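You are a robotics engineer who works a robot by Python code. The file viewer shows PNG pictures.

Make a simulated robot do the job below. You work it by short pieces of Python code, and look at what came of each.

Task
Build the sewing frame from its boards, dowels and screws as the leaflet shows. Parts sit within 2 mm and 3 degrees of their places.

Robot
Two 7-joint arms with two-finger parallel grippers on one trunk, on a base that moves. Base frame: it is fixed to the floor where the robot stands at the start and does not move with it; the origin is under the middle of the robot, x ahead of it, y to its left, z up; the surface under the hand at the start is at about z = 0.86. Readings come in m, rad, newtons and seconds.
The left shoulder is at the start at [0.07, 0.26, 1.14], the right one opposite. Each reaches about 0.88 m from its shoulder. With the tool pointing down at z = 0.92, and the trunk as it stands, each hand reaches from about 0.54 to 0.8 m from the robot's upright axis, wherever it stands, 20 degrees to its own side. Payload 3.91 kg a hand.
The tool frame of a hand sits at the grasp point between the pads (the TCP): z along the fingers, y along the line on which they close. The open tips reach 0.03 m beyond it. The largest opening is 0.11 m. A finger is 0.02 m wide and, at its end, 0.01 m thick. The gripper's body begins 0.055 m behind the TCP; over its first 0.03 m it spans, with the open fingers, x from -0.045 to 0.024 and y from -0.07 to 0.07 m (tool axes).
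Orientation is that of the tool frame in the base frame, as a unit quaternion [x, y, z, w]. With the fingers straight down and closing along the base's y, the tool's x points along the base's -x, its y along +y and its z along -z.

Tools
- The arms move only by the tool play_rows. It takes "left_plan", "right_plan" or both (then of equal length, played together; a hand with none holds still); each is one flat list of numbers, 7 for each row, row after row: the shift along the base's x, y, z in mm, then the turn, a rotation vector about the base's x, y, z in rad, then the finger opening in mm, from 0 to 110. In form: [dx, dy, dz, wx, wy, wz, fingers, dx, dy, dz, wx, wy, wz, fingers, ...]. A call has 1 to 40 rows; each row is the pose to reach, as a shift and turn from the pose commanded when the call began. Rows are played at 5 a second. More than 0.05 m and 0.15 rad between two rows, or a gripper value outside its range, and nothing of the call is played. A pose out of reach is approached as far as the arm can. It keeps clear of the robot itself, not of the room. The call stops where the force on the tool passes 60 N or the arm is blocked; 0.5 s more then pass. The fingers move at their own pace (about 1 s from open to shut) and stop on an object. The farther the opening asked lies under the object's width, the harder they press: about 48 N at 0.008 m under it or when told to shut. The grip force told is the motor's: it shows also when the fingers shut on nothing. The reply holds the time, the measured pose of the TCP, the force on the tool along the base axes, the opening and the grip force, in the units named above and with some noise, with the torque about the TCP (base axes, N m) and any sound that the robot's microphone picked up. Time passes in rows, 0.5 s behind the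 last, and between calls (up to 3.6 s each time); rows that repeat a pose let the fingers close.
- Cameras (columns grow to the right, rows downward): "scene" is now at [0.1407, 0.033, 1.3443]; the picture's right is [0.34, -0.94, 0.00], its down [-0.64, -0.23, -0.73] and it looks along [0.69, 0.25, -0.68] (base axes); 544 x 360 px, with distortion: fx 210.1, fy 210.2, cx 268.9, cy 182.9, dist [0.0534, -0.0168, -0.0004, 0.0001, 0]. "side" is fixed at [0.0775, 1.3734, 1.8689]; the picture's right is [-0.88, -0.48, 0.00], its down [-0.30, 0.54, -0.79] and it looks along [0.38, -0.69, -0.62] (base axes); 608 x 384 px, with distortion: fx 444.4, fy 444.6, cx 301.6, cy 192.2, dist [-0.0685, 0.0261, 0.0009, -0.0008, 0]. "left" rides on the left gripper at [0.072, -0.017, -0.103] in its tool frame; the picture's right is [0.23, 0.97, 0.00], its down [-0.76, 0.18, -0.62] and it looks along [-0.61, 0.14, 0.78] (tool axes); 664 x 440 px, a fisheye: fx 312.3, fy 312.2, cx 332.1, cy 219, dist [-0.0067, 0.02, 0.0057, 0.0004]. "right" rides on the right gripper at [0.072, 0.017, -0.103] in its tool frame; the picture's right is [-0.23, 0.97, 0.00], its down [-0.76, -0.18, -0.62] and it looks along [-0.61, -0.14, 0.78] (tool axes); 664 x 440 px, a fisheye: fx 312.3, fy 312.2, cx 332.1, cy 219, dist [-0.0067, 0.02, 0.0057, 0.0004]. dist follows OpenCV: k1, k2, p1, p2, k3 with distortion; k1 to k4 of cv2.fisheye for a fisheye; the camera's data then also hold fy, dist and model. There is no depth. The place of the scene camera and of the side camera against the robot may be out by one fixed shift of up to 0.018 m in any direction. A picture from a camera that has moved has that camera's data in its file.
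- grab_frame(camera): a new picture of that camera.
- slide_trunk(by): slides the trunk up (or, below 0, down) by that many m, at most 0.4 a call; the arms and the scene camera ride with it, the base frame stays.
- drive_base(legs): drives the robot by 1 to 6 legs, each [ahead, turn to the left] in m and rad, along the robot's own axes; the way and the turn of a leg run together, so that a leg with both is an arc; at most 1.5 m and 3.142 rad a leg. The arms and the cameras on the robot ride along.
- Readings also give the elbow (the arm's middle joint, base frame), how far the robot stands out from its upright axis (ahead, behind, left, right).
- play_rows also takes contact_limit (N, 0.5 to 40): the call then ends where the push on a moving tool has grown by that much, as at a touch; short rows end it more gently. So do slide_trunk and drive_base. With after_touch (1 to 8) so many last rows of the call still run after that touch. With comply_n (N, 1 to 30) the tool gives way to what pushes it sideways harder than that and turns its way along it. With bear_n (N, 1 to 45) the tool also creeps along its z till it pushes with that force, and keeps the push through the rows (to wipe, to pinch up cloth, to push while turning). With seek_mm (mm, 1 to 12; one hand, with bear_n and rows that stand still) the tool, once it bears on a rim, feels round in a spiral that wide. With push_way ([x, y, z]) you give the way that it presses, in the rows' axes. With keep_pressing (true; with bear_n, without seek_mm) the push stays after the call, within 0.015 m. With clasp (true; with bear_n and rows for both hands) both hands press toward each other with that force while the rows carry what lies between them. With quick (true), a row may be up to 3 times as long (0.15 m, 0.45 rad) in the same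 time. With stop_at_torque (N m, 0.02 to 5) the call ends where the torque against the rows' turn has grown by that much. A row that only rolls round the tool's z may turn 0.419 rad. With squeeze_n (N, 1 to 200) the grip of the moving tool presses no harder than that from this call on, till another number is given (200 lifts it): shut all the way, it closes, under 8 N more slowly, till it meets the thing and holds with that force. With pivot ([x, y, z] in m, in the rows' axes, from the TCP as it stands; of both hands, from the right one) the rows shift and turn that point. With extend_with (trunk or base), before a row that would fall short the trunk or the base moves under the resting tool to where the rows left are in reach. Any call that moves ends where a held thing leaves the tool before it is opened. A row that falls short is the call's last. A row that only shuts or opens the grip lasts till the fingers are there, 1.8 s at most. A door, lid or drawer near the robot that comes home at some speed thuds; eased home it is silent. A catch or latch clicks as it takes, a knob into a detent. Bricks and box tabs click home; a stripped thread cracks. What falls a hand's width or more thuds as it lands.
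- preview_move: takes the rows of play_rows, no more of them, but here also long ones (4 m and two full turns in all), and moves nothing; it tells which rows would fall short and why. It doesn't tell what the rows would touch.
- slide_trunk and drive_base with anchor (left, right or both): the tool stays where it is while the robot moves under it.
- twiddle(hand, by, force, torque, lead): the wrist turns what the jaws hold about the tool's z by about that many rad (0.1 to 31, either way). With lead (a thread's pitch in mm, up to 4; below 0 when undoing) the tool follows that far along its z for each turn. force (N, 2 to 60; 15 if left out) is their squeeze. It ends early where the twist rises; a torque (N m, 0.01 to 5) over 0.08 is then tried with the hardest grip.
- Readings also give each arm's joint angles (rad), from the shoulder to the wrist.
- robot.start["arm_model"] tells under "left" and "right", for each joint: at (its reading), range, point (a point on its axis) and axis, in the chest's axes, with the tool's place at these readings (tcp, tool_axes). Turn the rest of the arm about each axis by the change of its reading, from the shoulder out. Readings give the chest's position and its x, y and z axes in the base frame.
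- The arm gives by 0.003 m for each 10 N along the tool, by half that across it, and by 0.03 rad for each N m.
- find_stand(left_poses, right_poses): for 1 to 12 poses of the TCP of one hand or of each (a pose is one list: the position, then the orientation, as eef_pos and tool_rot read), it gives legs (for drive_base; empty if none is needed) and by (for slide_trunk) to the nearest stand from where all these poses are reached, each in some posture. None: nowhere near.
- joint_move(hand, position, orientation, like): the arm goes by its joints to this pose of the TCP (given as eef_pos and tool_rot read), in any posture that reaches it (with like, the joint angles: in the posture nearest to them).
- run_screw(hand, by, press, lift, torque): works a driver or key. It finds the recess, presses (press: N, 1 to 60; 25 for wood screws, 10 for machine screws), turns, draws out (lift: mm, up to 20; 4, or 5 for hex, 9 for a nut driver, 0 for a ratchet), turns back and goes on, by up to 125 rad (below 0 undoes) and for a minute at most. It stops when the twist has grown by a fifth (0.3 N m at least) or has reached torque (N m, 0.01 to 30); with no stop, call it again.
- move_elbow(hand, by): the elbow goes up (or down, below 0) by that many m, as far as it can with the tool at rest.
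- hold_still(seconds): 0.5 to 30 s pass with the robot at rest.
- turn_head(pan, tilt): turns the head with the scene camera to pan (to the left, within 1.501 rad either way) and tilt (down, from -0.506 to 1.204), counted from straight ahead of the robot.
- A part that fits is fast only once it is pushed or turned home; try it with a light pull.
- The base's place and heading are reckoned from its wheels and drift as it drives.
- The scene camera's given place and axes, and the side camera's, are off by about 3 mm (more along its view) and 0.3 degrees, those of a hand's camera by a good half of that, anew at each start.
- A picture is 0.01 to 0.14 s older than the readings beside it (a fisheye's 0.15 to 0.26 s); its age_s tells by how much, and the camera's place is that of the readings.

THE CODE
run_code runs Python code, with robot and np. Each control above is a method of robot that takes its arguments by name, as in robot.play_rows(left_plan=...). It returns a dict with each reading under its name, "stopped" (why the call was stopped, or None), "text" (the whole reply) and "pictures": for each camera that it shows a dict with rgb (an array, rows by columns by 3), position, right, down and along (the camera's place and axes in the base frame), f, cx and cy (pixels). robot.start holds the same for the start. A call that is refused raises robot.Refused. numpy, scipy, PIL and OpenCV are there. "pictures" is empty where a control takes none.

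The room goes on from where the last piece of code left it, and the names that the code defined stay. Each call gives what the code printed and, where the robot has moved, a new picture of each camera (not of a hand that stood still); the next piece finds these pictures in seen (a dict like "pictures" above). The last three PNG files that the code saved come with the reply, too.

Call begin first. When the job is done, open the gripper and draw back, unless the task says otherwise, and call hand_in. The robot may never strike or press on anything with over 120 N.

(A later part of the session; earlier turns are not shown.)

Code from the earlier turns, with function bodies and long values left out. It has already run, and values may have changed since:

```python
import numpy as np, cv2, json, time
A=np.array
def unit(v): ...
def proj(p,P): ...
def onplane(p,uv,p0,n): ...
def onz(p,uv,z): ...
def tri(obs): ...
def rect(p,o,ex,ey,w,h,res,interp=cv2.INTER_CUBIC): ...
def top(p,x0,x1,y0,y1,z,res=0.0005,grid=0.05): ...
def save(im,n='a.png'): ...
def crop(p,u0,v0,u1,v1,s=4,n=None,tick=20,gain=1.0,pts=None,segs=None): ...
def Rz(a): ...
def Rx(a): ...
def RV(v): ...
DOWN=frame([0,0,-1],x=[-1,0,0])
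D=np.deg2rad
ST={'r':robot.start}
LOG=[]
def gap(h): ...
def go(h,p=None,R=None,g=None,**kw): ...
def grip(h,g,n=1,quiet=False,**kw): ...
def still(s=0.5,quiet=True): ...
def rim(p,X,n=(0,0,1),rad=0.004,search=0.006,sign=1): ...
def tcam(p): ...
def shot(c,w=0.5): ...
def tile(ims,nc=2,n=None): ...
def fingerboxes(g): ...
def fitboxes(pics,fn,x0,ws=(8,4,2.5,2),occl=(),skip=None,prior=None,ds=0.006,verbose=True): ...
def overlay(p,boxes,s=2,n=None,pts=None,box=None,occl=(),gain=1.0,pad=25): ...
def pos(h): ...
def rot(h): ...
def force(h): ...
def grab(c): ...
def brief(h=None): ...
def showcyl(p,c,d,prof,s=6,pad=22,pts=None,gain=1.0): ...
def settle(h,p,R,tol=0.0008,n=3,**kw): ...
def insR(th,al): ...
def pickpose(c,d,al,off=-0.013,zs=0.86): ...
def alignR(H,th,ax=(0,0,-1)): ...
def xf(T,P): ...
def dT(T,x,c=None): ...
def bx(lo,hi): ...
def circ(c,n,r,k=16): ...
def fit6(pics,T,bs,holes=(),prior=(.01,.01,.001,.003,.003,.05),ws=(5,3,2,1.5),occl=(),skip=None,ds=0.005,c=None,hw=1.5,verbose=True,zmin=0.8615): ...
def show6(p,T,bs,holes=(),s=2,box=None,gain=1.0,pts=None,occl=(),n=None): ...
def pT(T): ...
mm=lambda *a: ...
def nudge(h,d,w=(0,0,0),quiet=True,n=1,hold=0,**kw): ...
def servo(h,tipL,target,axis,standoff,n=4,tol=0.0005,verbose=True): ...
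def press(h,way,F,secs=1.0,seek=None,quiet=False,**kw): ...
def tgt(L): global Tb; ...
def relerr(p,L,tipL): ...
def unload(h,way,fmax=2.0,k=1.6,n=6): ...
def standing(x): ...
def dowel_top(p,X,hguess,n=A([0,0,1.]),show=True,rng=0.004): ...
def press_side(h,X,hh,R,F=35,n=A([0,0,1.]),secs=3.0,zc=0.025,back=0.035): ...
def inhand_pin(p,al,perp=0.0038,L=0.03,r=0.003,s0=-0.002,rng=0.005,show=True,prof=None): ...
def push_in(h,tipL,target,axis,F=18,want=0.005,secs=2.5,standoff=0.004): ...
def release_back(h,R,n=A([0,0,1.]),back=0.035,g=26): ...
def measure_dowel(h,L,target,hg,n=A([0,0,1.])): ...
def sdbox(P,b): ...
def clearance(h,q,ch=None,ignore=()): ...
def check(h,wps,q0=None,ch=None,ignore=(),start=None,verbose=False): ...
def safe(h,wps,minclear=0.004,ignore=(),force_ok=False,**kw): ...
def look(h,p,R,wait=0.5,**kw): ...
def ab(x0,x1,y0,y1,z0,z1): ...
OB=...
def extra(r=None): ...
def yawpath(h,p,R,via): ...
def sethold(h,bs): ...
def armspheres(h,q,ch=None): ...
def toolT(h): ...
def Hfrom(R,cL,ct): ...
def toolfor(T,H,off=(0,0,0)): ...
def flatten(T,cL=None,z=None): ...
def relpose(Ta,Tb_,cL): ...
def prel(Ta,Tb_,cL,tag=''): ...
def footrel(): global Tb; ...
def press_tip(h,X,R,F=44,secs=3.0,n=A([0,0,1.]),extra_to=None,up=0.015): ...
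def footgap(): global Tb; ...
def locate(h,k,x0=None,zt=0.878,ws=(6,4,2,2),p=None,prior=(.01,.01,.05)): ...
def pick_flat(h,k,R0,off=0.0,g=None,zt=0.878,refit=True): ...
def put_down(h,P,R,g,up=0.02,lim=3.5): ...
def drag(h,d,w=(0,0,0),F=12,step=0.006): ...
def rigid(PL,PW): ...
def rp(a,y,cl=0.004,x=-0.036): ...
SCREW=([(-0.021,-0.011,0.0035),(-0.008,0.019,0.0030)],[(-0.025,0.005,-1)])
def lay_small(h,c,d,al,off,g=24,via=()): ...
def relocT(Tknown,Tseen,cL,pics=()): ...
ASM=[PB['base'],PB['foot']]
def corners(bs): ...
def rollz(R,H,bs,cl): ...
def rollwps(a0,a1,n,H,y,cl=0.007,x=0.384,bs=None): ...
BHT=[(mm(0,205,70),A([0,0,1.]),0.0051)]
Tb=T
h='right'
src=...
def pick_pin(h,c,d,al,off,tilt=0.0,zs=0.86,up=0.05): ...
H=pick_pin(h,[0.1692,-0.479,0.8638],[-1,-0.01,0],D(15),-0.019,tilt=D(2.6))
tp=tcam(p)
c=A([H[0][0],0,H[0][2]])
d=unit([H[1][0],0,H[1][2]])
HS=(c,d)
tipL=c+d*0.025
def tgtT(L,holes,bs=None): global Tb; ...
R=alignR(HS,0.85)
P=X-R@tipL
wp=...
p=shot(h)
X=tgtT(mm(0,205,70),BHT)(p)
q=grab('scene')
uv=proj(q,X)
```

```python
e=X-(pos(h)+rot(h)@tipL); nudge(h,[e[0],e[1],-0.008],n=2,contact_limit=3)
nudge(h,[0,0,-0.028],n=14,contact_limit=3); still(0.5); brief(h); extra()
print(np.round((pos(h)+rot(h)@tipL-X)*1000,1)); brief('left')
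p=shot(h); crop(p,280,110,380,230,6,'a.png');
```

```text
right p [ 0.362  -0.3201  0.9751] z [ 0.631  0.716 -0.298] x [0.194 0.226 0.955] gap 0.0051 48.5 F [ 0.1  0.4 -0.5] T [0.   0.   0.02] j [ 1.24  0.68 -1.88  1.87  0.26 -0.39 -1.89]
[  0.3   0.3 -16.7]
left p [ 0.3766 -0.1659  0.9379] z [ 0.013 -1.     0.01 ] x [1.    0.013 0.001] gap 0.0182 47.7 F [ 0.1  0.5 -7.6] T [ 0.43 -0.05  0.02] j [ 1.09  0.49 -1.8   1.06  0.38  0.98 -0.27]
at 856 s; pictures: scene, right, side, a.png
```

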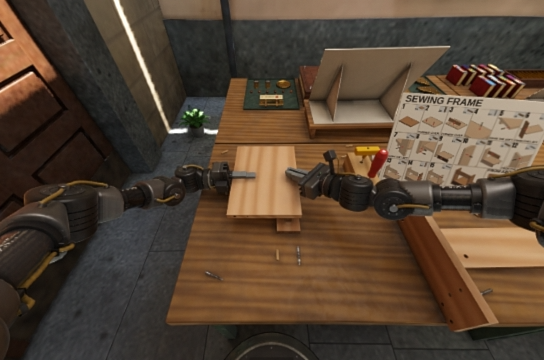

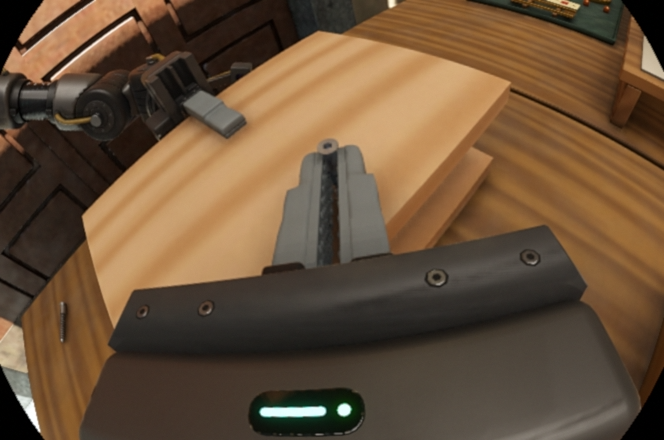

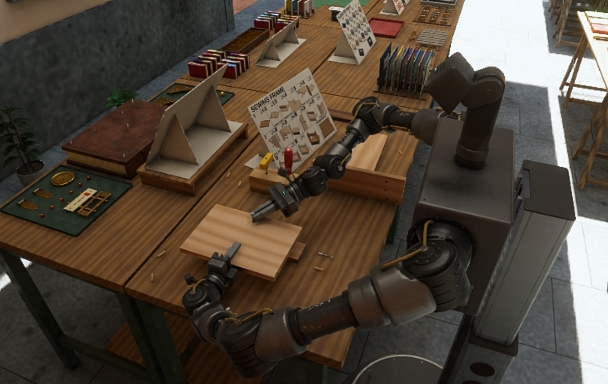

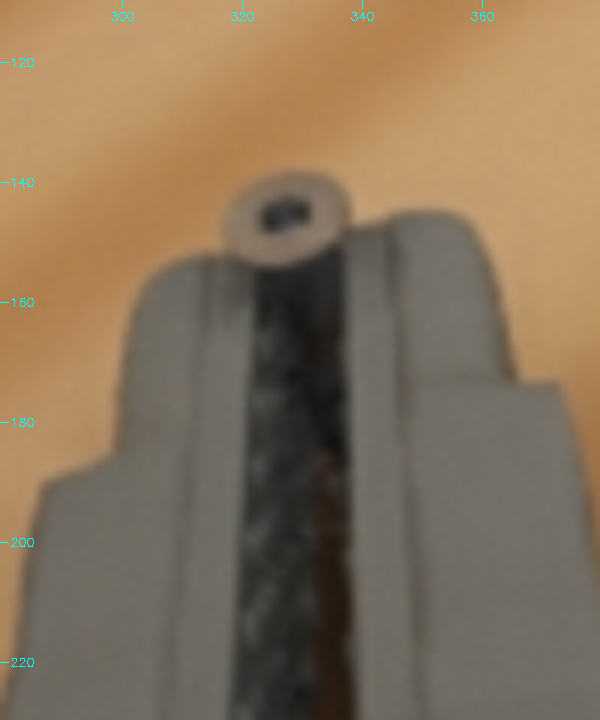

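```python
for t in LOG[-4:-2]: print([l for l in t.split('\n') if not l.startswith(tuple(k+':' for k in robot.start.keys()))])
r=nudge(h,[0,0,-0.008],n=8,contact_limit=4); print(r['stopped']); extra(); still(0.5); brief()
print(np.round((pos(h)+rot(h)@tipL-X)*1000,1))
```

```text
["right joints allow a turn about the tool's z of: [5.061, -1.222]", 'stops so far: 1']
["right joints allow a turn about the tool's z of: [5.236, -1.222]", 'stops so far: 1', "stopped in row 13 (right hand): the force on the tool changed by as much as was asked; the commanded pose now lies on the row's line, as far along as the tool got"]
stopped in row 8 (right hand): the force on the tool changed by as much as was asked; the commanded pose now lies on the row's line, as far along as the tool got
left p [ 0.3767 -0.1656  0.9379] z [ 0.014 -1.     0.01 ] x [ 1.     0.014 -0.001] gap 0.0182 47.7 F [ 0.8 -0.2 -7.5] T [ 0.42 -0.   -0.01] j [ 1.08  0.48 -1.79  1.05  0.38  0.98 -0.27]
right p [ 0.3625 -0.3198  0.9704] z [ 0.633  0.716 -0.296] x [0.194 0.224 0.955] gap 0.0051 48.2 F [-1.  -0.2  1.3] T [-0.   -0.01  0.02] j [ 1.23  0.68 -1.88  1.86  0.27 -0.38 -1.9 ]
[  0.8   0.6 -21.3]
at 858 s; pictures: scene, right, side
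```

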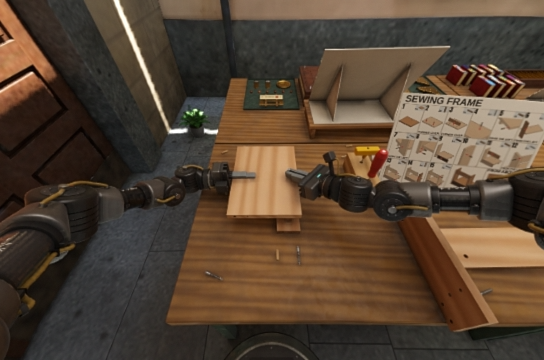

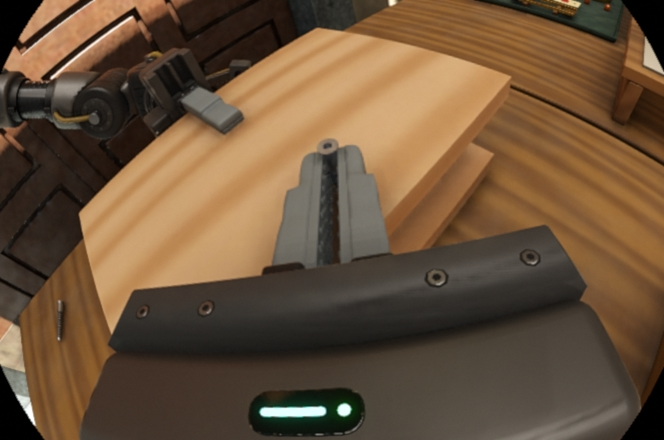

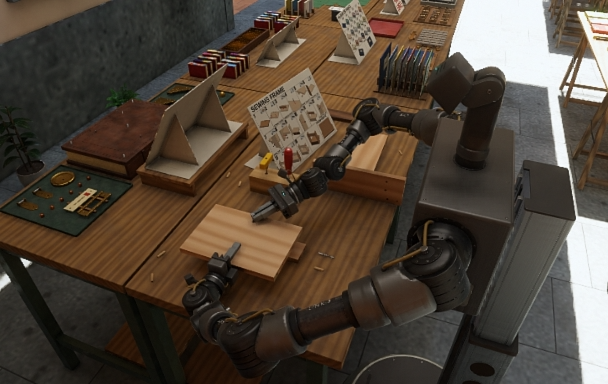

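```python
press(h,[0,0,-1],7,secs=1.2); still(0.5); print(np.round((pos(h)+rot(h)@tipL-X)*1000,1))
release_back(h,rot(h),back=0.03,g=24)
p=shot(h); X=tgtT(mm(0,205,70),[])(p)
Xh=X+A([0,0,0.0285]); uv=proj(p,Xh)
crop(p,uv[0]-40,uv[1]-30,uv[0]+40,uv[1]+70,8,'a.png',pts=[uv,proj(p,X)]);
```

```text
press moved [-0.2 -0.2 -0.4] F [-1.9 -0.6  5.9] T [ 0.1  -0.08  0.04] None
[ -0.4   0.1 -22.5]
fit n [194] med 0.08 in 0.99 d [-0.5  0.2  0. ] [-0.56  0.04  0.31]
at 864 s; pictures: scene, right, side, a.png
```

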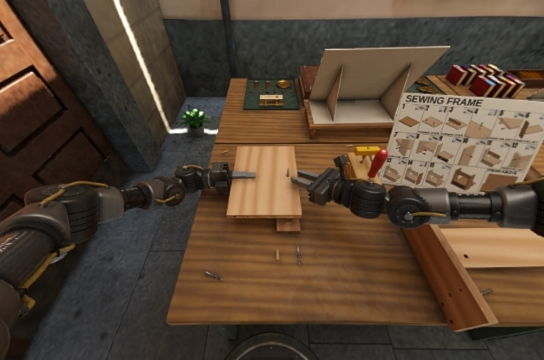

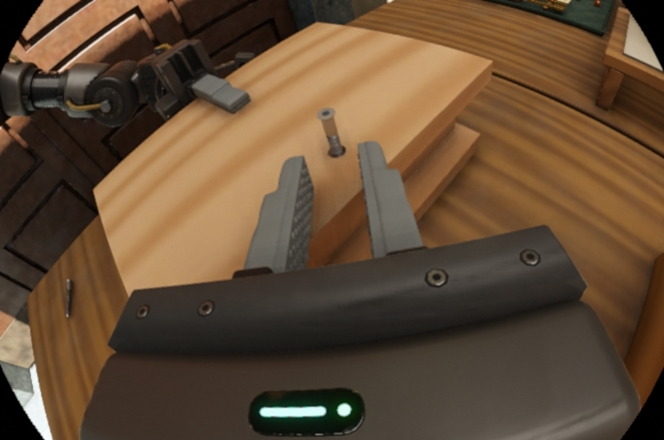

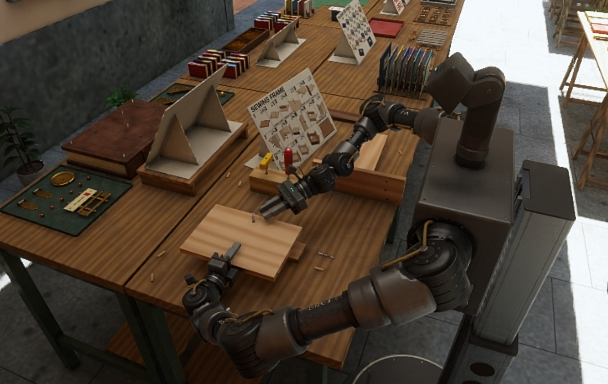

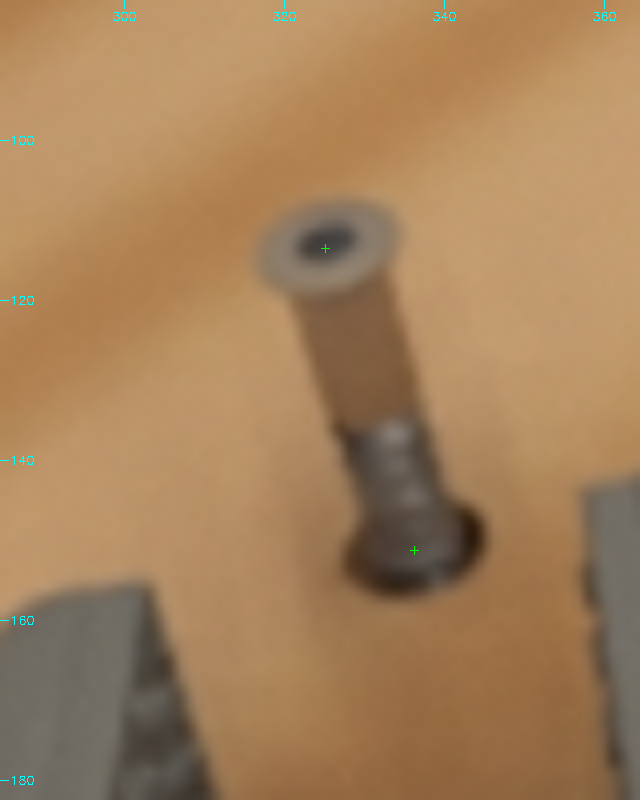

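```python
OB['screw']=[ab(X[0]-0.006,X[0]+0.006,X[1]-0.006,X[1]+0.006,0.948,0.979)]
wp=[(pos(h)+A([-0.02,-0.02,0.09]),rot(h)),(A([0.33,-0.40,1.10]),insR(0.85,D(60))),(A([0.38,-0.43,1.09]),Rz(np.pi+0.9)@DOWN),(A([0.43,-0.47,1.06]),Rz(1.5*np.pi)@DOWN)]
check(h,wp,verbose=True)
safe(h,wp,g=50,quiet=True); p1=shot(h); brief(h)
p2=look(h,A([0.462,-0.55,1.055]),Rz(1.5*np.pi)@DOWN)
K=A([0.459,-0.5645,0.97])
ims=[]
for q in (p1,p2):
    uv=proj(q,K); ims.append(crop(q,uv[0]-110,uv[1]-90,uv[0]+110,uv[1]+90,4))
save(ims[0],'a.png'); save(ims[1],'b.png')
```

```text
{'clear': 0.045, 'part': 'body', 'what': 'base', 'err': 0.0, 'elbow': 1.161, 'q': array([ 1.99,  0.17, -2.43,  1.15, -0.99,  0.68, -2.13]), 'tight': []}
right p [ 0.4308 -0.4698  1.0604] z [ 0.003  0.003 -1.   ] x [0.003 1.    0.003] gap 0.0504 0.0 F [-0.2  0.1 -0. ] T [-0.02  0.01 -0.02] j [ 1.94  0.19 -2.3   1.09 -1.14  0.62 -2.23]
at 871 s; pictures: scene, right, side, a.png, b.png
```

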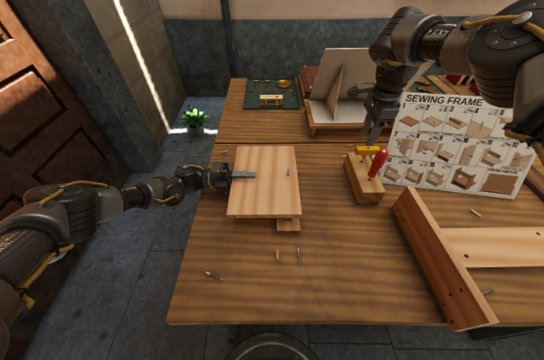

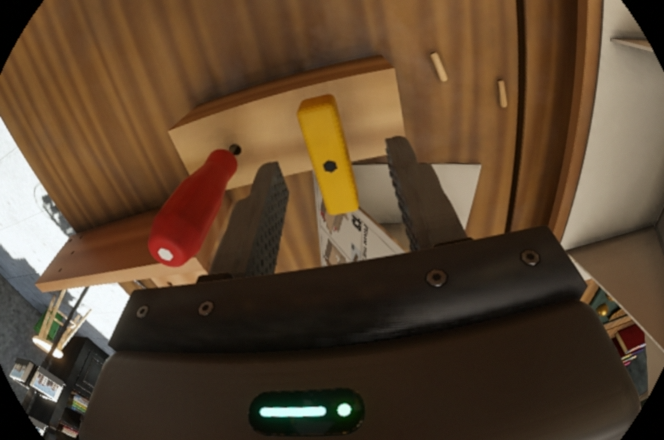

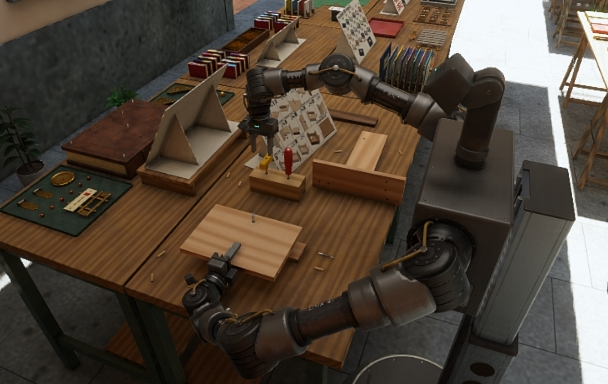

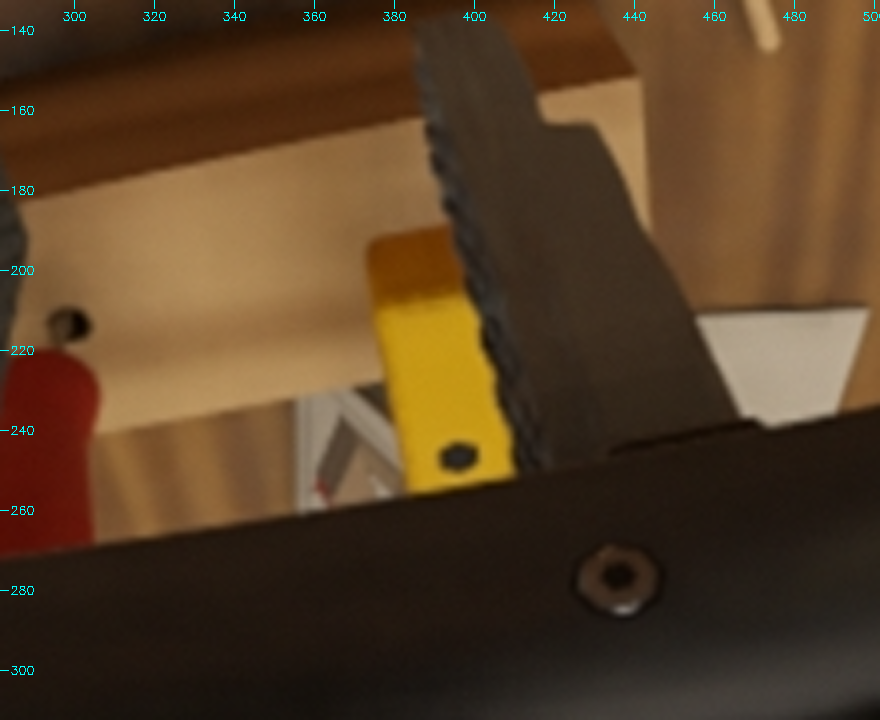

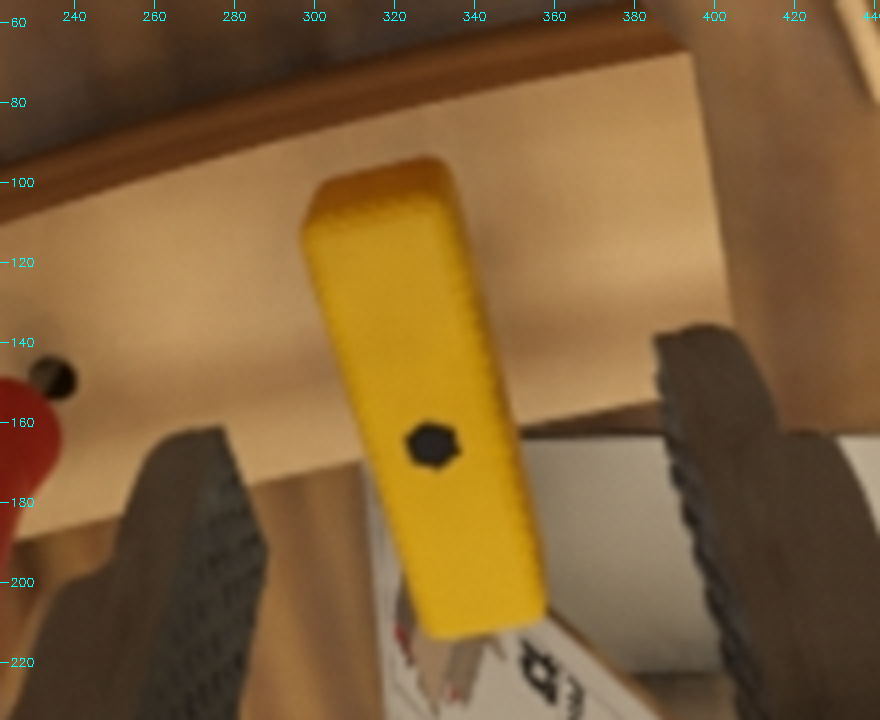

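```python
Kt,e=tri([(p1,(395.8,246.6)),(p2,(329.4,165.6))]); print(Kt,e)
safe(h,[(A([0.44,-0.47,1.08]),Rz(1.5*np.pi)@DOWN)],quiet=True)
Rv=Rz(1.5*np.pi)@DOWN; Rv=Rx(-0.35)@Rv
p3=look(h,A([0.459,-0.45,1.02]),Rv,g=80)
uv=proj(p3,Kt-A([0,0,0.03])); crop(p3,uv[0]-130,uv[1]-90,uv[0]+90,uv[1]+90,4,'a.png',pts=[proj(p3,Kt)])
save(top(p2,0.42,0.50,-0.62,-0.51,Kt[2],0.0002,0.01),'b.png')
q=grab('scene'); uv=proj(q,Kt); crop(q,uv[0]-35,uv[1]-25,uv[0]+45,uv[1]+55,9,'c.png',pts=[uv]);
```

```text
[ 0.4574 -0.5645  0.9969] [[-0.1, 0.1], [0.2, -0.1]]
Traceback (most recent call last):
  File "code124", line 4, in <module>
    p3=look(h,A([0.459,-0.45,1.02]),Rv,g=80)
Exception: right hand would fall short: row 1 (row 1: joint 3, 5 at its end (1 is at the shoulder); short by 0.006 m and 0.035 rad; another posture of the arm reaches the last pose; with extend_with the robot looks for a place from which the rows are in reach)
at 872 s; pictures: scene, right, side
```

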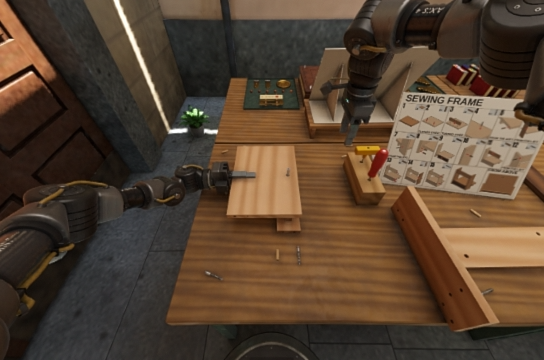

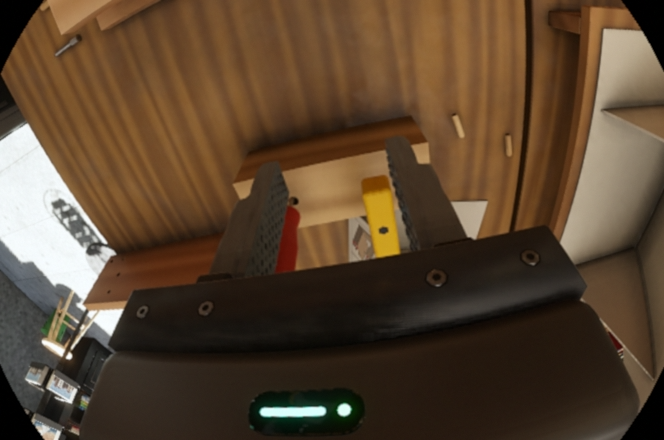

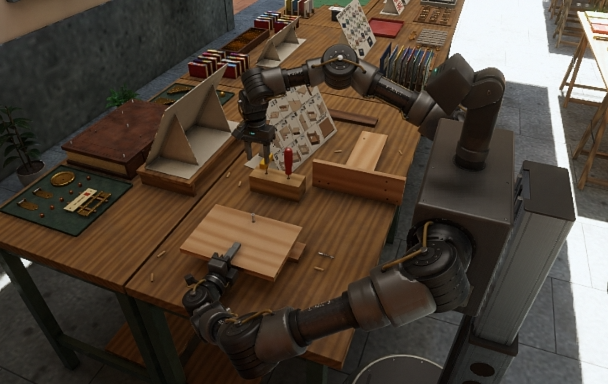

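```python
save(top(p2,0.43,0.49,-0.62,-0.51,Kt[2]-0.002,0.0002,0.01),'b.png')
q=grab('scene'); uv=proj(q,Kt); crop(q,uv[0]-35,uv[1]-25,uv[0]+45,uv[1]+55,9,'c.png',pts=[uv]);
for z in (1.045,1.05,1.055,1.06): print(z,onz(p2,(165,254),z))
fn=lambda x:[(A([x[0],x[1],x[6]-x[5]]),Rz(x[2]),A([x[3],x[4],x[5]]))]
x=fitboxes([p1,p2],fn,[Kt[0],Kt[1],0,0.009,0.038,0.009,0.996],ws=(4,3,2),prior=[.001,.001,.1,.003,.003,.003,.001]); print(x)
overlay(p2,fn(x),4,'a.png');
```

```text
1.045 [ 0.3581 -0.5712  1.045 ]
1.05 [ 0.3634 -0.5671  1.05  ]
1.055 [ 0.3688 -0.5631  1.055 ]
1.06 [ 0.3741 -0.559   1.06  ]
n [11, 53] med 0.35 in 0.83
[ 0.4577 -0.5644  0.0161  0.0103  0.0364  0.0119  0.9961]
at 872 s; pictures: b.png, c.png, a.png
```

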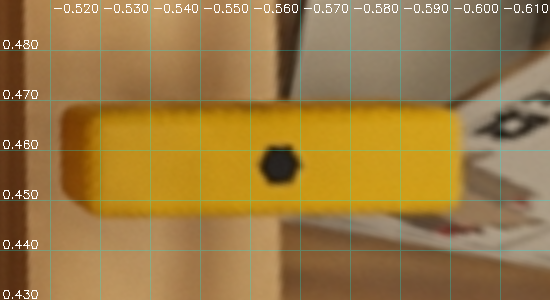

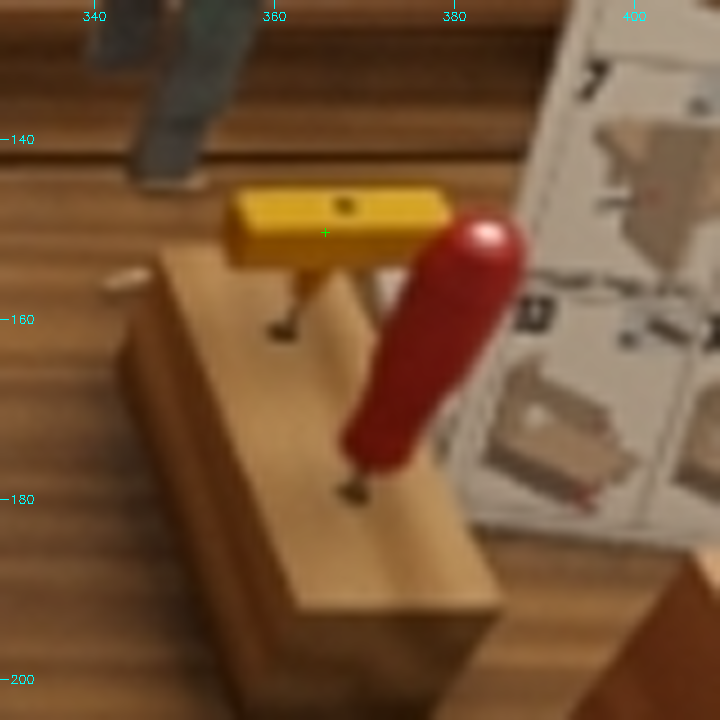

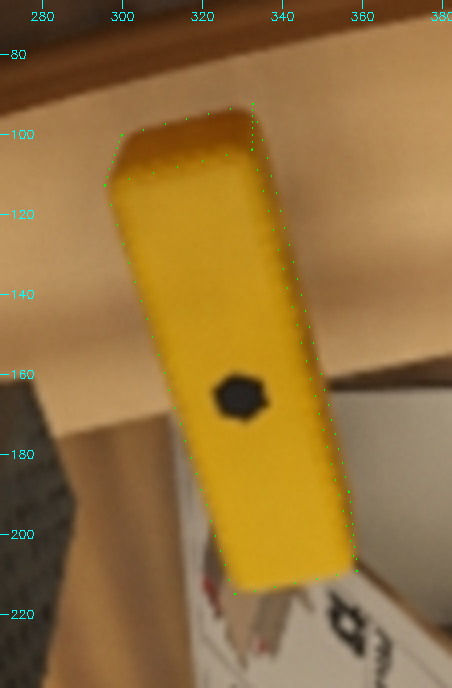

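```python
RK=Rz(1.5*np.pi+0.012)@DOWN; PK=A([0.4580,-0.5645,0.9955])
safe(h,[(PK+A([0,0,0.06]),RK)],g=44,quiet=True); settle(h,PK+A([0,0,0.045]),RK)
r=safe(h,[(PK,RK)],step=0.005,contact_limit=2.5,quiet=True,ignore=('key','red')); print(r['stopped']); settle(h,PK,RK,n=2,tol=0.0012); brief(h)
p4=shot(h)
grip(h,0,2); PK1=pos(h); RK1=rot(h)
r=nudge(h,[0,0,0.09],n=12,contact_limit=6); print(r['stopped']); still(0.5); brief(h)
p5=shot(h); save(crop(p5,230,60,450,280,4),'a.png')
q=grab('scene'); uv=proj(q,pos(h)-A([0,0,0.08])); crop(q,uv[0]-35,uv[1]-45,uv[0]+45,uv[1]+45,9,'c.png');
```

```text
None
right p [ 0.458  -0.565   0.9948] z [-0.001  0.004 -1.   ] x [-0.007  1.     0.004] gap 0.0443 0.0 F [0.4 0.3 0.2] T [0.01 0.01 0.  ] j [ 1.79  0.26 -2.39  0.85 -1.09  0.65 -2.48]
right p [ 0.4581 -0.5647  0.995 ] z [-0.001  0.001 -1.   ] x [-0.007  1.     0.002] gap 0.0215 48.0 F [-0.1 -0.1 -0.2] T [-0.   -0.03 -0.01] j [ 1.79  0.26 -2.39  0.85 -1.09  0.65 -2.48]
None
right p [ 0.457  -0.5643  1.0862] z [-0.001  0.001 -1.   ] x [-0.007  1.     0.002] gap 0.0215 47.3 F [-0.5 -0.  -1. ] T [ 0.02 -0.    0.03] j [ 1.94  0.22 -2.47  0.83 -1.18  0.8  -2.54]
at 886 s; pictures: scene, right, side, a.png, c.png
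```

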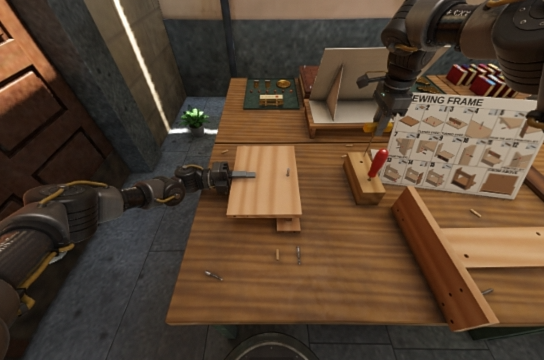

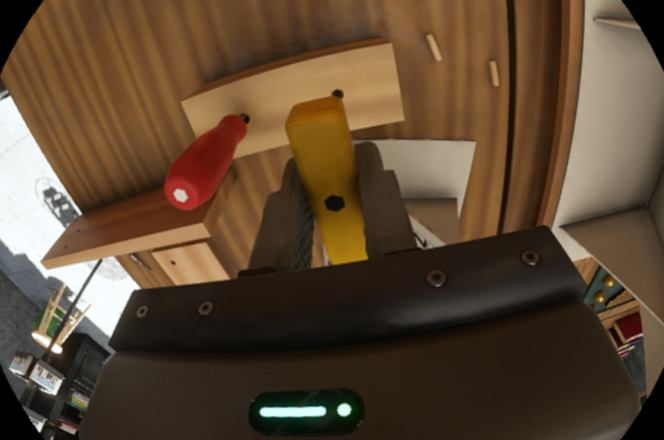

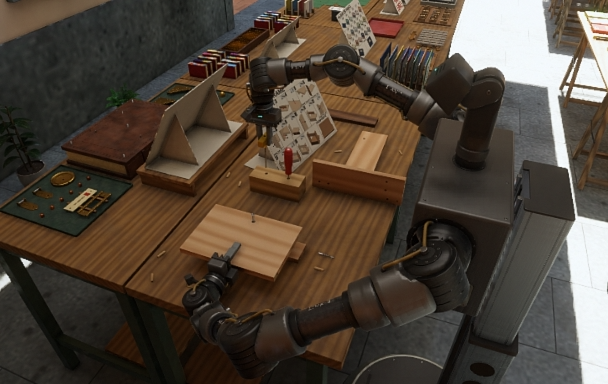

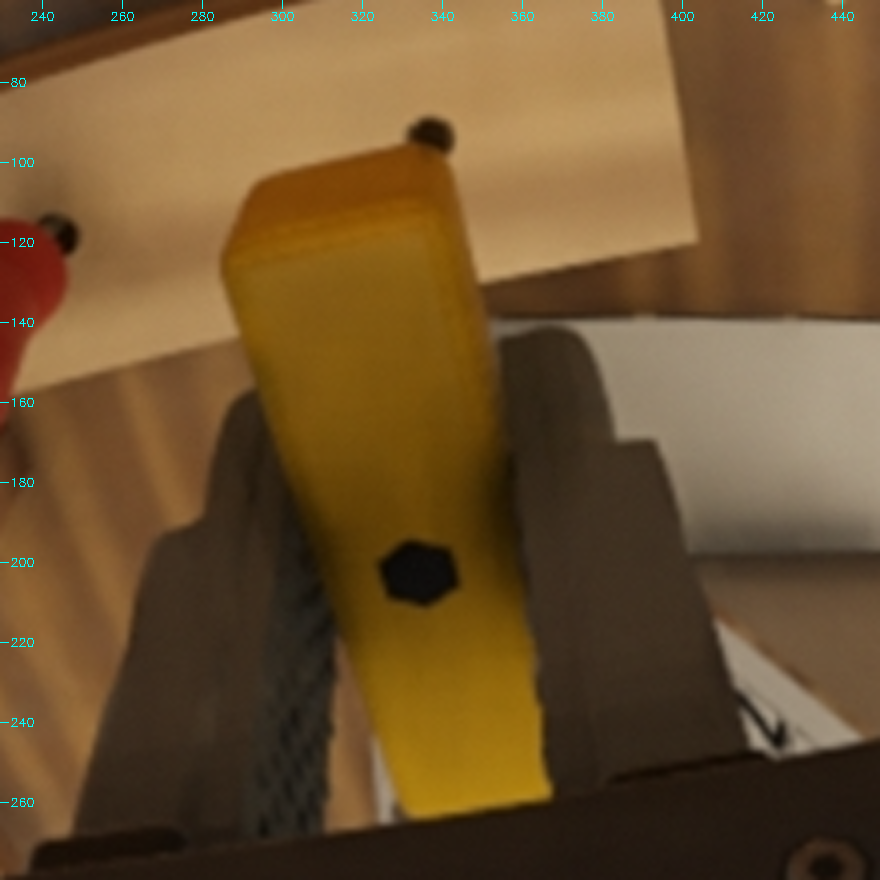

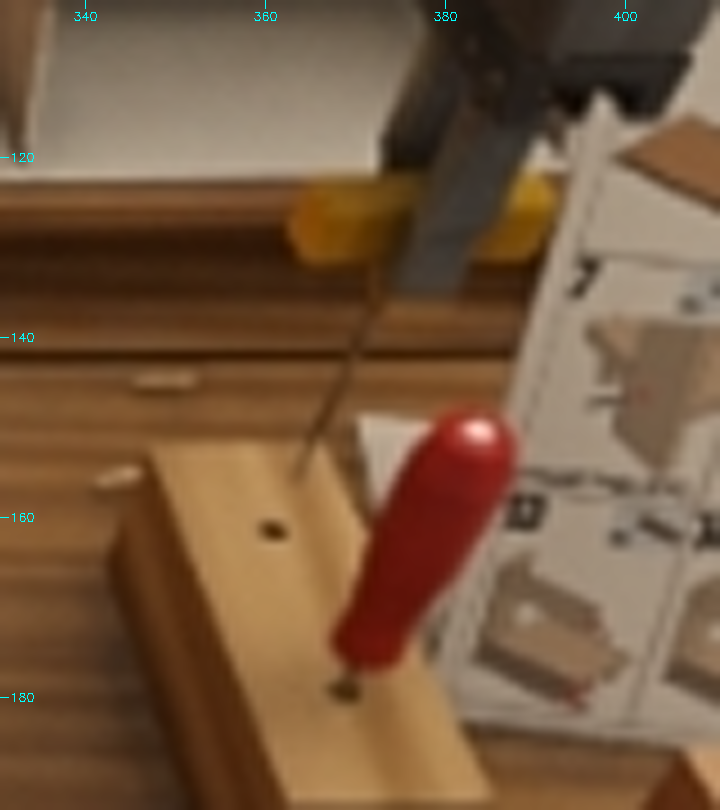

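```python
Rt,e=tri([(p2,(165,254)),(p5,(180.5,195.5))]); print(Rt,e)
a=top(p5,Rt[0]-0.02,Rt[0]+0.02,Rt[1]-0.02,Rt[1]+0.02,Rt[2],0.0001,0.01); b=top(p2,Rt[0]-0.02,Rt[0]+0.02,Rt[1]-0.02,Rt[1]+0.02,Rt[2],0.0001,0.01)
tile([a,b],2,'a.png')
hk=rim(p5,A([0.459,-0.5645,0.929]),rad=0.004); print(hk)
tp=tcam(p5); print(onplane(tp,(334.2,202.6),[0,0,-0.0015],[0,0,1]))
fn=lambda x:[(A([x[0],x[1],x[2]])+RV([0,x[3],x[4]])@A([0,0,0.012]),RV([0,x[3],x[4]]),A([x[5],0.0108,0.012]))]
save(rect(tp,[0.045,-0.02,-0.0005],[0,1,0],[-1,0,0],0.04,0.09,0.00015),'b.png')
```

```text
[ 0.372  -0.5609  1.0578] [[0.5, 0.1], [-0.4, -0.1]]
(array([337.4299,  94.2943]), array([ 0.461, -0.565,  0.929]), np.float64(0.00957203756660315), 0.5096218074578225)
[ 0.0003  0.0004 -0.0015]
at 886 s; pictures: a.png, b.png
```

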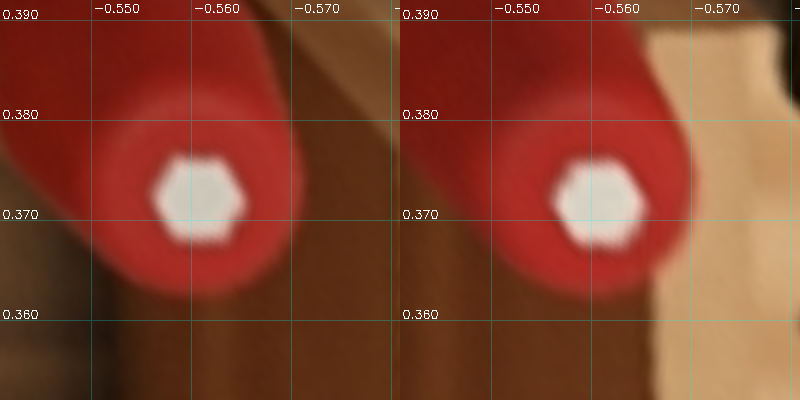

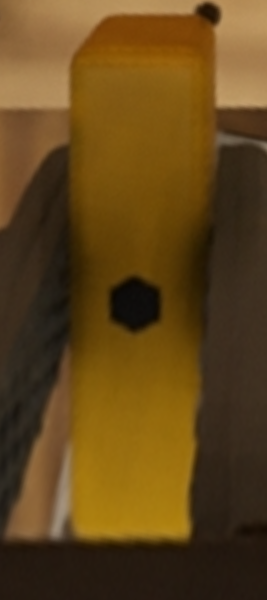

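```python
KEYB=[(A([0,0,0.011]),np.eye(3),A([0.038,0.011,0.012])),(A([0,0,0.077]),np.eye(3),A([0.003,0.003,0.055]))]
sethold(h,KEYB); OB.pop('key',None); KHOLE=A([0.461,-0.565,0.929])
X=xf(Tb,mm(0,205,70)); RD=Rz(np.pi)@DOWN
wp=[(A([0.45,-0.52,1.13]),RK),(A([0.39,-0.36,1.13]),Rz(1.25*np.pi)@DOWN),(A([X[0]-0.04,X[1],1.13]),RD),(A([X[0]-0.04,X[1],1.10]),RD)]
safe(h,wp,quiet=True); settle(h,*wp[-1])
r=nudge(h,[0,0,-0.035],n=24,contact_limit=2); still(0.5); brief(h); LK=pos(h)[2]-X[2]+force(h)[2]*0.0001; print('length',LK,r['stopped'])
nudge(h,[0,0,0.06],n=4)
KP=[]
for a in (np.pi*1.5,np.pi,np.pi*0.5,0.0):
    safe(h,[(A([0.17,-0.36,1.30]),Rz(a)@DOWN)],quiet=True); still(0.5); q=grab('scene'); KP.append((q,toolT(h)))
ims=[]
for q,TT in KP:
    uv=proj(q,xf(TT,[0,0,0.085])); ims.append(crop(q,uv[0]-25,uv[1]-40,uv[0]+25,uv[1]+40,6,pts=proj(q,xf(TT,[[0,0,0.04],[0,0,LK]]))))
tile(ims,4,'a.png');
```

```text
right p [ 0.3401 -0.3007  1.0777] z [ 0.002  0.002 -1.   ] x [1.    0.009 0.002] gap 0.0215 47.7 F [-0.3  0.1 -0.8] T [ 0.09 -0.03  0.01] j [ 1.99  0.03 -2.04  1.41 -1.18  0.48 -0.19]
length 0.1294488090824127 stopped in row 16 (right hand): the force on the tool changed by as much as was asked; the commanded pose now lies on the row's line, as far along as the tool got
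Traceback (most recent call last):
  File "code128", line 10, in <module>
    safe(h,[(A([0.17,-0.36,1.30]),Rz(a)@DOWN)],quiet=True); still(0.5); q=grab('scene'); KP.append((q,toolT(h)))
    ~~~~^^^^^^^^^^^^^^^^^^^^^^^^^^^^^^^^^^^^^^^^^^^^^^^^^^
Exception: right hand would fall short: row 1 (row 1: joint 5, 7 at its end (1 is at the shoulder); short by 0.0 m and 0.192 rad; another posture of the arm reaches the last pose; with extend_with the robot looks for a place from which the rows are in reach)
at 909 s; pictures: scene, right, side
```

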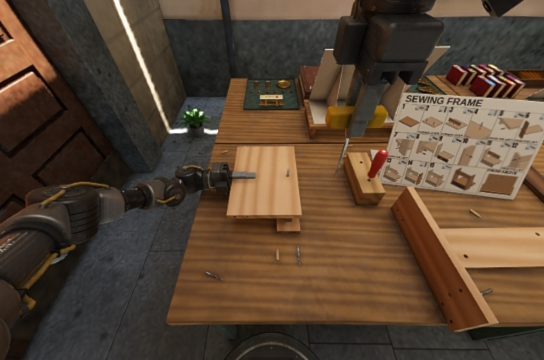

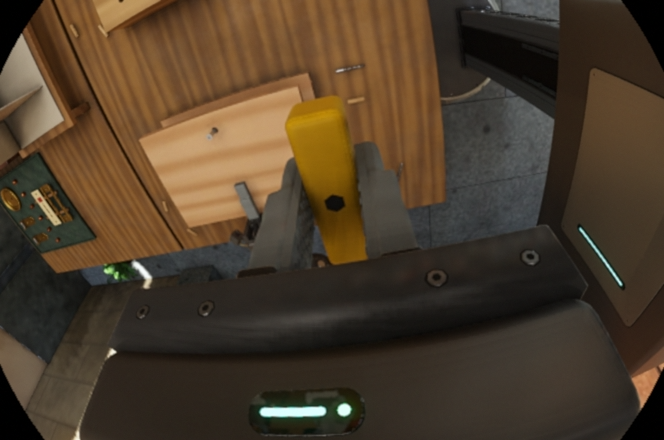

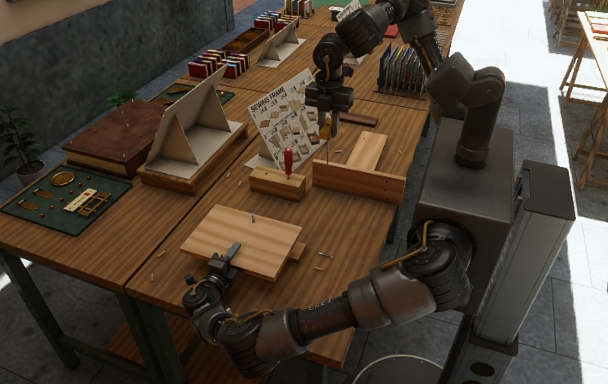

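```python
ims=[]
for q,TT in KP:
    uv=proj(q,xf(TT,[0,0,0.085])); ims.append(crop(q,uv[0]-25,uv[1]-40,uv[0]+25,uv[1]+40,8,tick=10,pts=proj(q,xf(TT,[[0,0,0.04],[0,0,LK]]))))
    print(proj(q,xf(TT,[[0,0,0.04],[0,0,LK],[0.002,0,LK],[0,0.002,LK]])).round(2).tolist())
tile(ims,3,'a.png');
```

```text
[[343.95, 139.85], [330.55, 179.86], [329.44, 179.86], [330.35, 179.05]]
[[345.65, 139.08], [331.74, 180.04], [331.52, 179.22], [332.86, 180.04]]
[[342.81, 139.81], [329.49, 180.22], [330.61, 180.23], [329.7, 181.04]]
at 909 s; pictures: a.png
```

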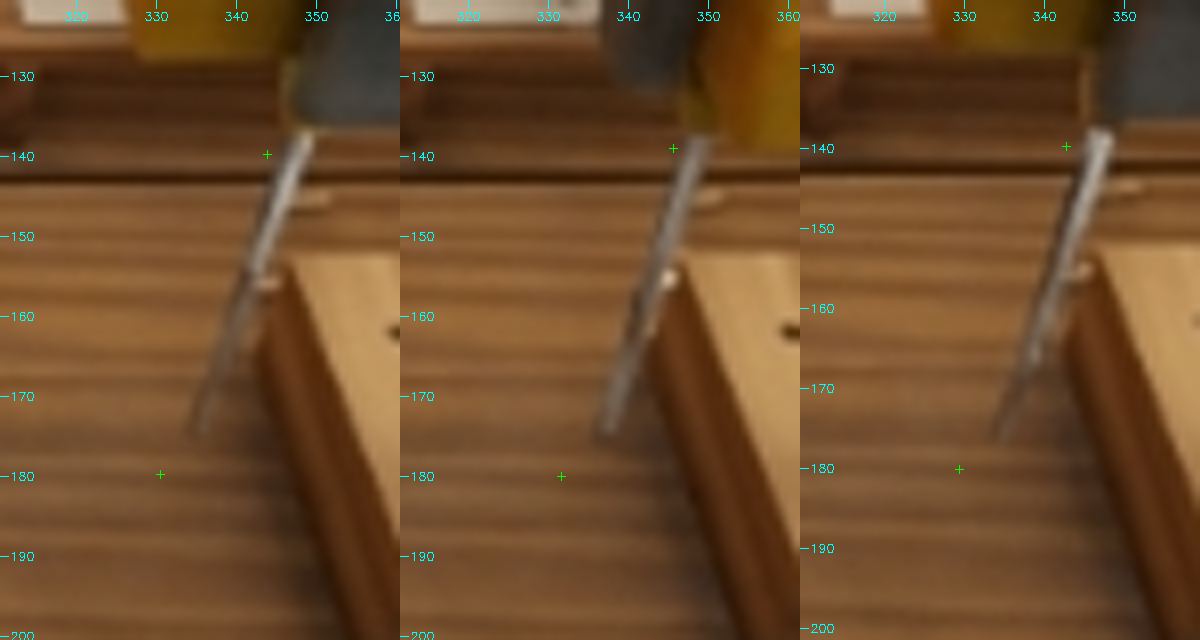

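```python
nudge('left',[0,0,0.0003],[0.014,0,0],n=3); still(0.5); brief('left')
KT=A([0.0002,0.0005,0.1297])
RD=Rz(np.pi)@DOWN
safe(h,[(A([0.30,-0.32,1.20]),RD)],quiet=True)
p=look(h,A([X[0]-0.04,X[1]+0.03,1.115]),RD); X=tgtT(mm(0,205,70),[])(p); print(X,pT(Tb))
Xh=X+Tb[1][:,2]*0.029; uv=proj(p,Xh); crop(p,uv[0]-25,uv[1]-25,uv[0]+25,uv[1]+25,12,'a.png',tick=10,pts=[uv,proj(p,X)]);
```

```text
left p [ 0.3762 -0.1654  0.9366] z [ 0.016 -1.     0.011] x [ 1.     0.015 -0.002] gap 0.0182 48.0 F [ 0.6 -0.8 -5.4] T [ 0.13 -0.04  0.07] j [ 1.08  0.49 -1.79  1.06  0.38  0.98 -0.27]
fit n [83] med 0.06 in 1.00 d [ 1.  -0.  -0.1] [-0.02 -0.02 -0.23]
[ 0.38   -0.3003  0.9481] o [ 0.3801 -0.0958  0.8765] X [-1.      0.0007 -0.0002] Y [-0.0007 -1.      0.0077] Z [-0.0002  0.0077  1.    ]
at 916 s; pictures: scene, right, side, a.png
```

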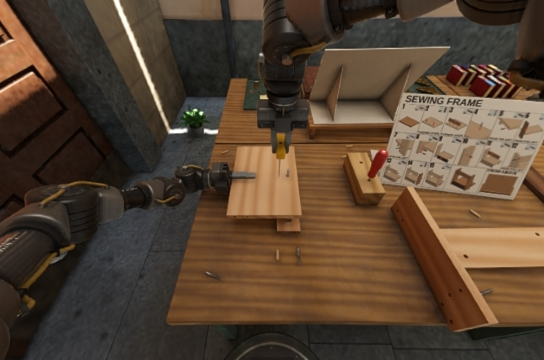

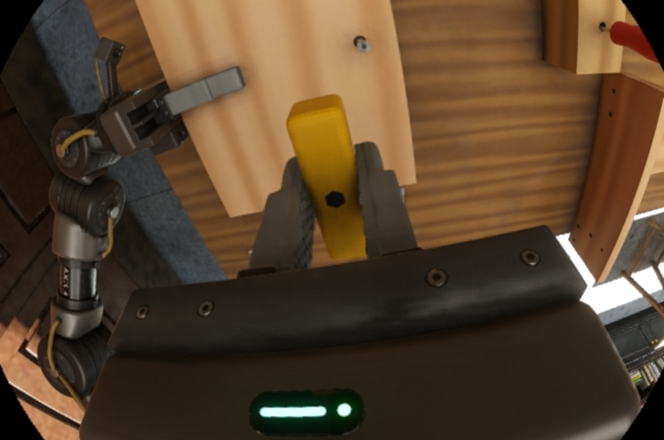

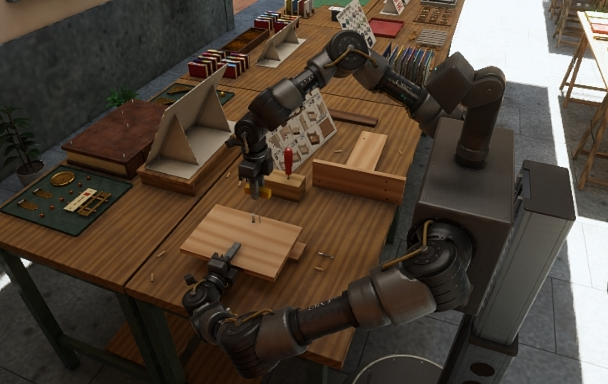

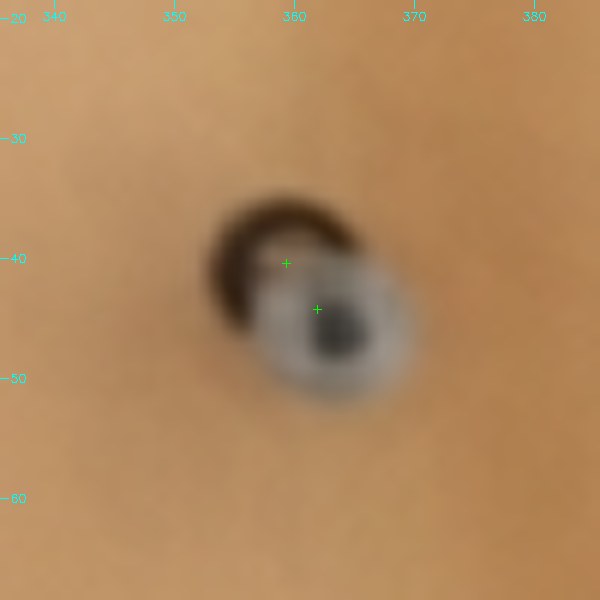

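```python
print(onz(p,(363.5,46.0),0.977)-X)
tile([crop(q,280,85,380,230,5) for q in (p5,p)],2,'a.png');
```

```text
[-0.0016 -0.0006  0.0289]
at 916 s; pictures: a.png
```

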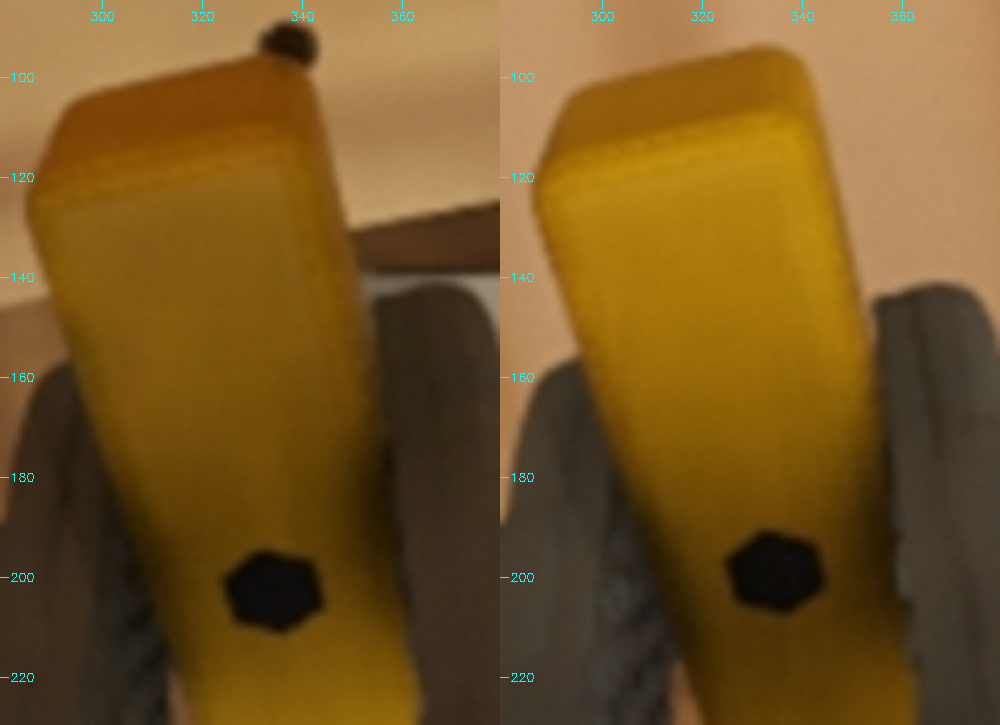

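```python
still(3); p6=shot(h)
HBX=[(A([0,0,0.0115]),np.eye(3),A([0.0372,0.0104,0.0112]))]
HEXM=[(A([0,0,0.0]),A([0,0,-1.]),0.0039)]
def keyfit(p,T0=None):
    tp=tcam(p); tp['tp']=np.zeros(3); tp['tR']=np.eye(3)
    return fit6([tp],T0 or (A([0,0,-0.0015]),np.eye(3)),HBX,HEXM,prior=(.003,.0005,.004,.005,.05,.01),ws=(5,3,2,2),zmin=None,ds=0.003),tp
ims=[]
for q in (p5,p,p6):
    TK,tp=keyfit(q); print(pT(TK),xf(TK,[0,0,0.131])); ims.append(show6(tp,TK,HBX,HEXM,s=4,box=(275,80,385,250)))
tile(ims,3,'a.png'); brief(h)
```

```text
fit n [60] med 0.50 in 0.65 d [-0.9  0.3  1.3] [-0.13 -0.14  0.91]
o [-0.0009  0.0003 -0.0002] X [0.9999 0.0159 0.0025] Y [-0.0159  0.9999 -0.0022] Z [-0.0025  0.0022  1.    ] [-0.0012  0.0006  0.1308]
fit n [56] med 0.40 in 0.66 d [-0.7  0.5  3.8] [-0.08  0.08  0.55]
o [-0.0007  0.0005  0.0023] X [ 1.      0.0095 -0.0014] Y [-0.0095  1.     -0.0015] Z [0.0014 0.0015 1.    ] [-0.0005  0.0007  0.1333]
fit n [58] med 0.43 in 0.64 d [-0.6  0.5  3.7] [-0.09 -0.13  0.53]
o [-0.0006  0.0005  0.0022] X [1.     0.0093 0.0022] Y [-0.0093  1.     -0.0015] Z [-0.0022  0.0015  1.    ] [-0.0009  0.0007  0.1332]
right p [ 0.3396 -0.2692  1.1156] z [ 0.006  0.002 -1.   ] x [ 1.    -0.003  0.006] gap 0.0211 48.0 F [ 0.3 -0.1 -0.4] T [ 0.   -0.06  0.02] j [ 2.17 -0.1  -2.27  1.4  -0.9   0.7  -0.03]
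at 919 s; pictures: scene, side, a.png
```

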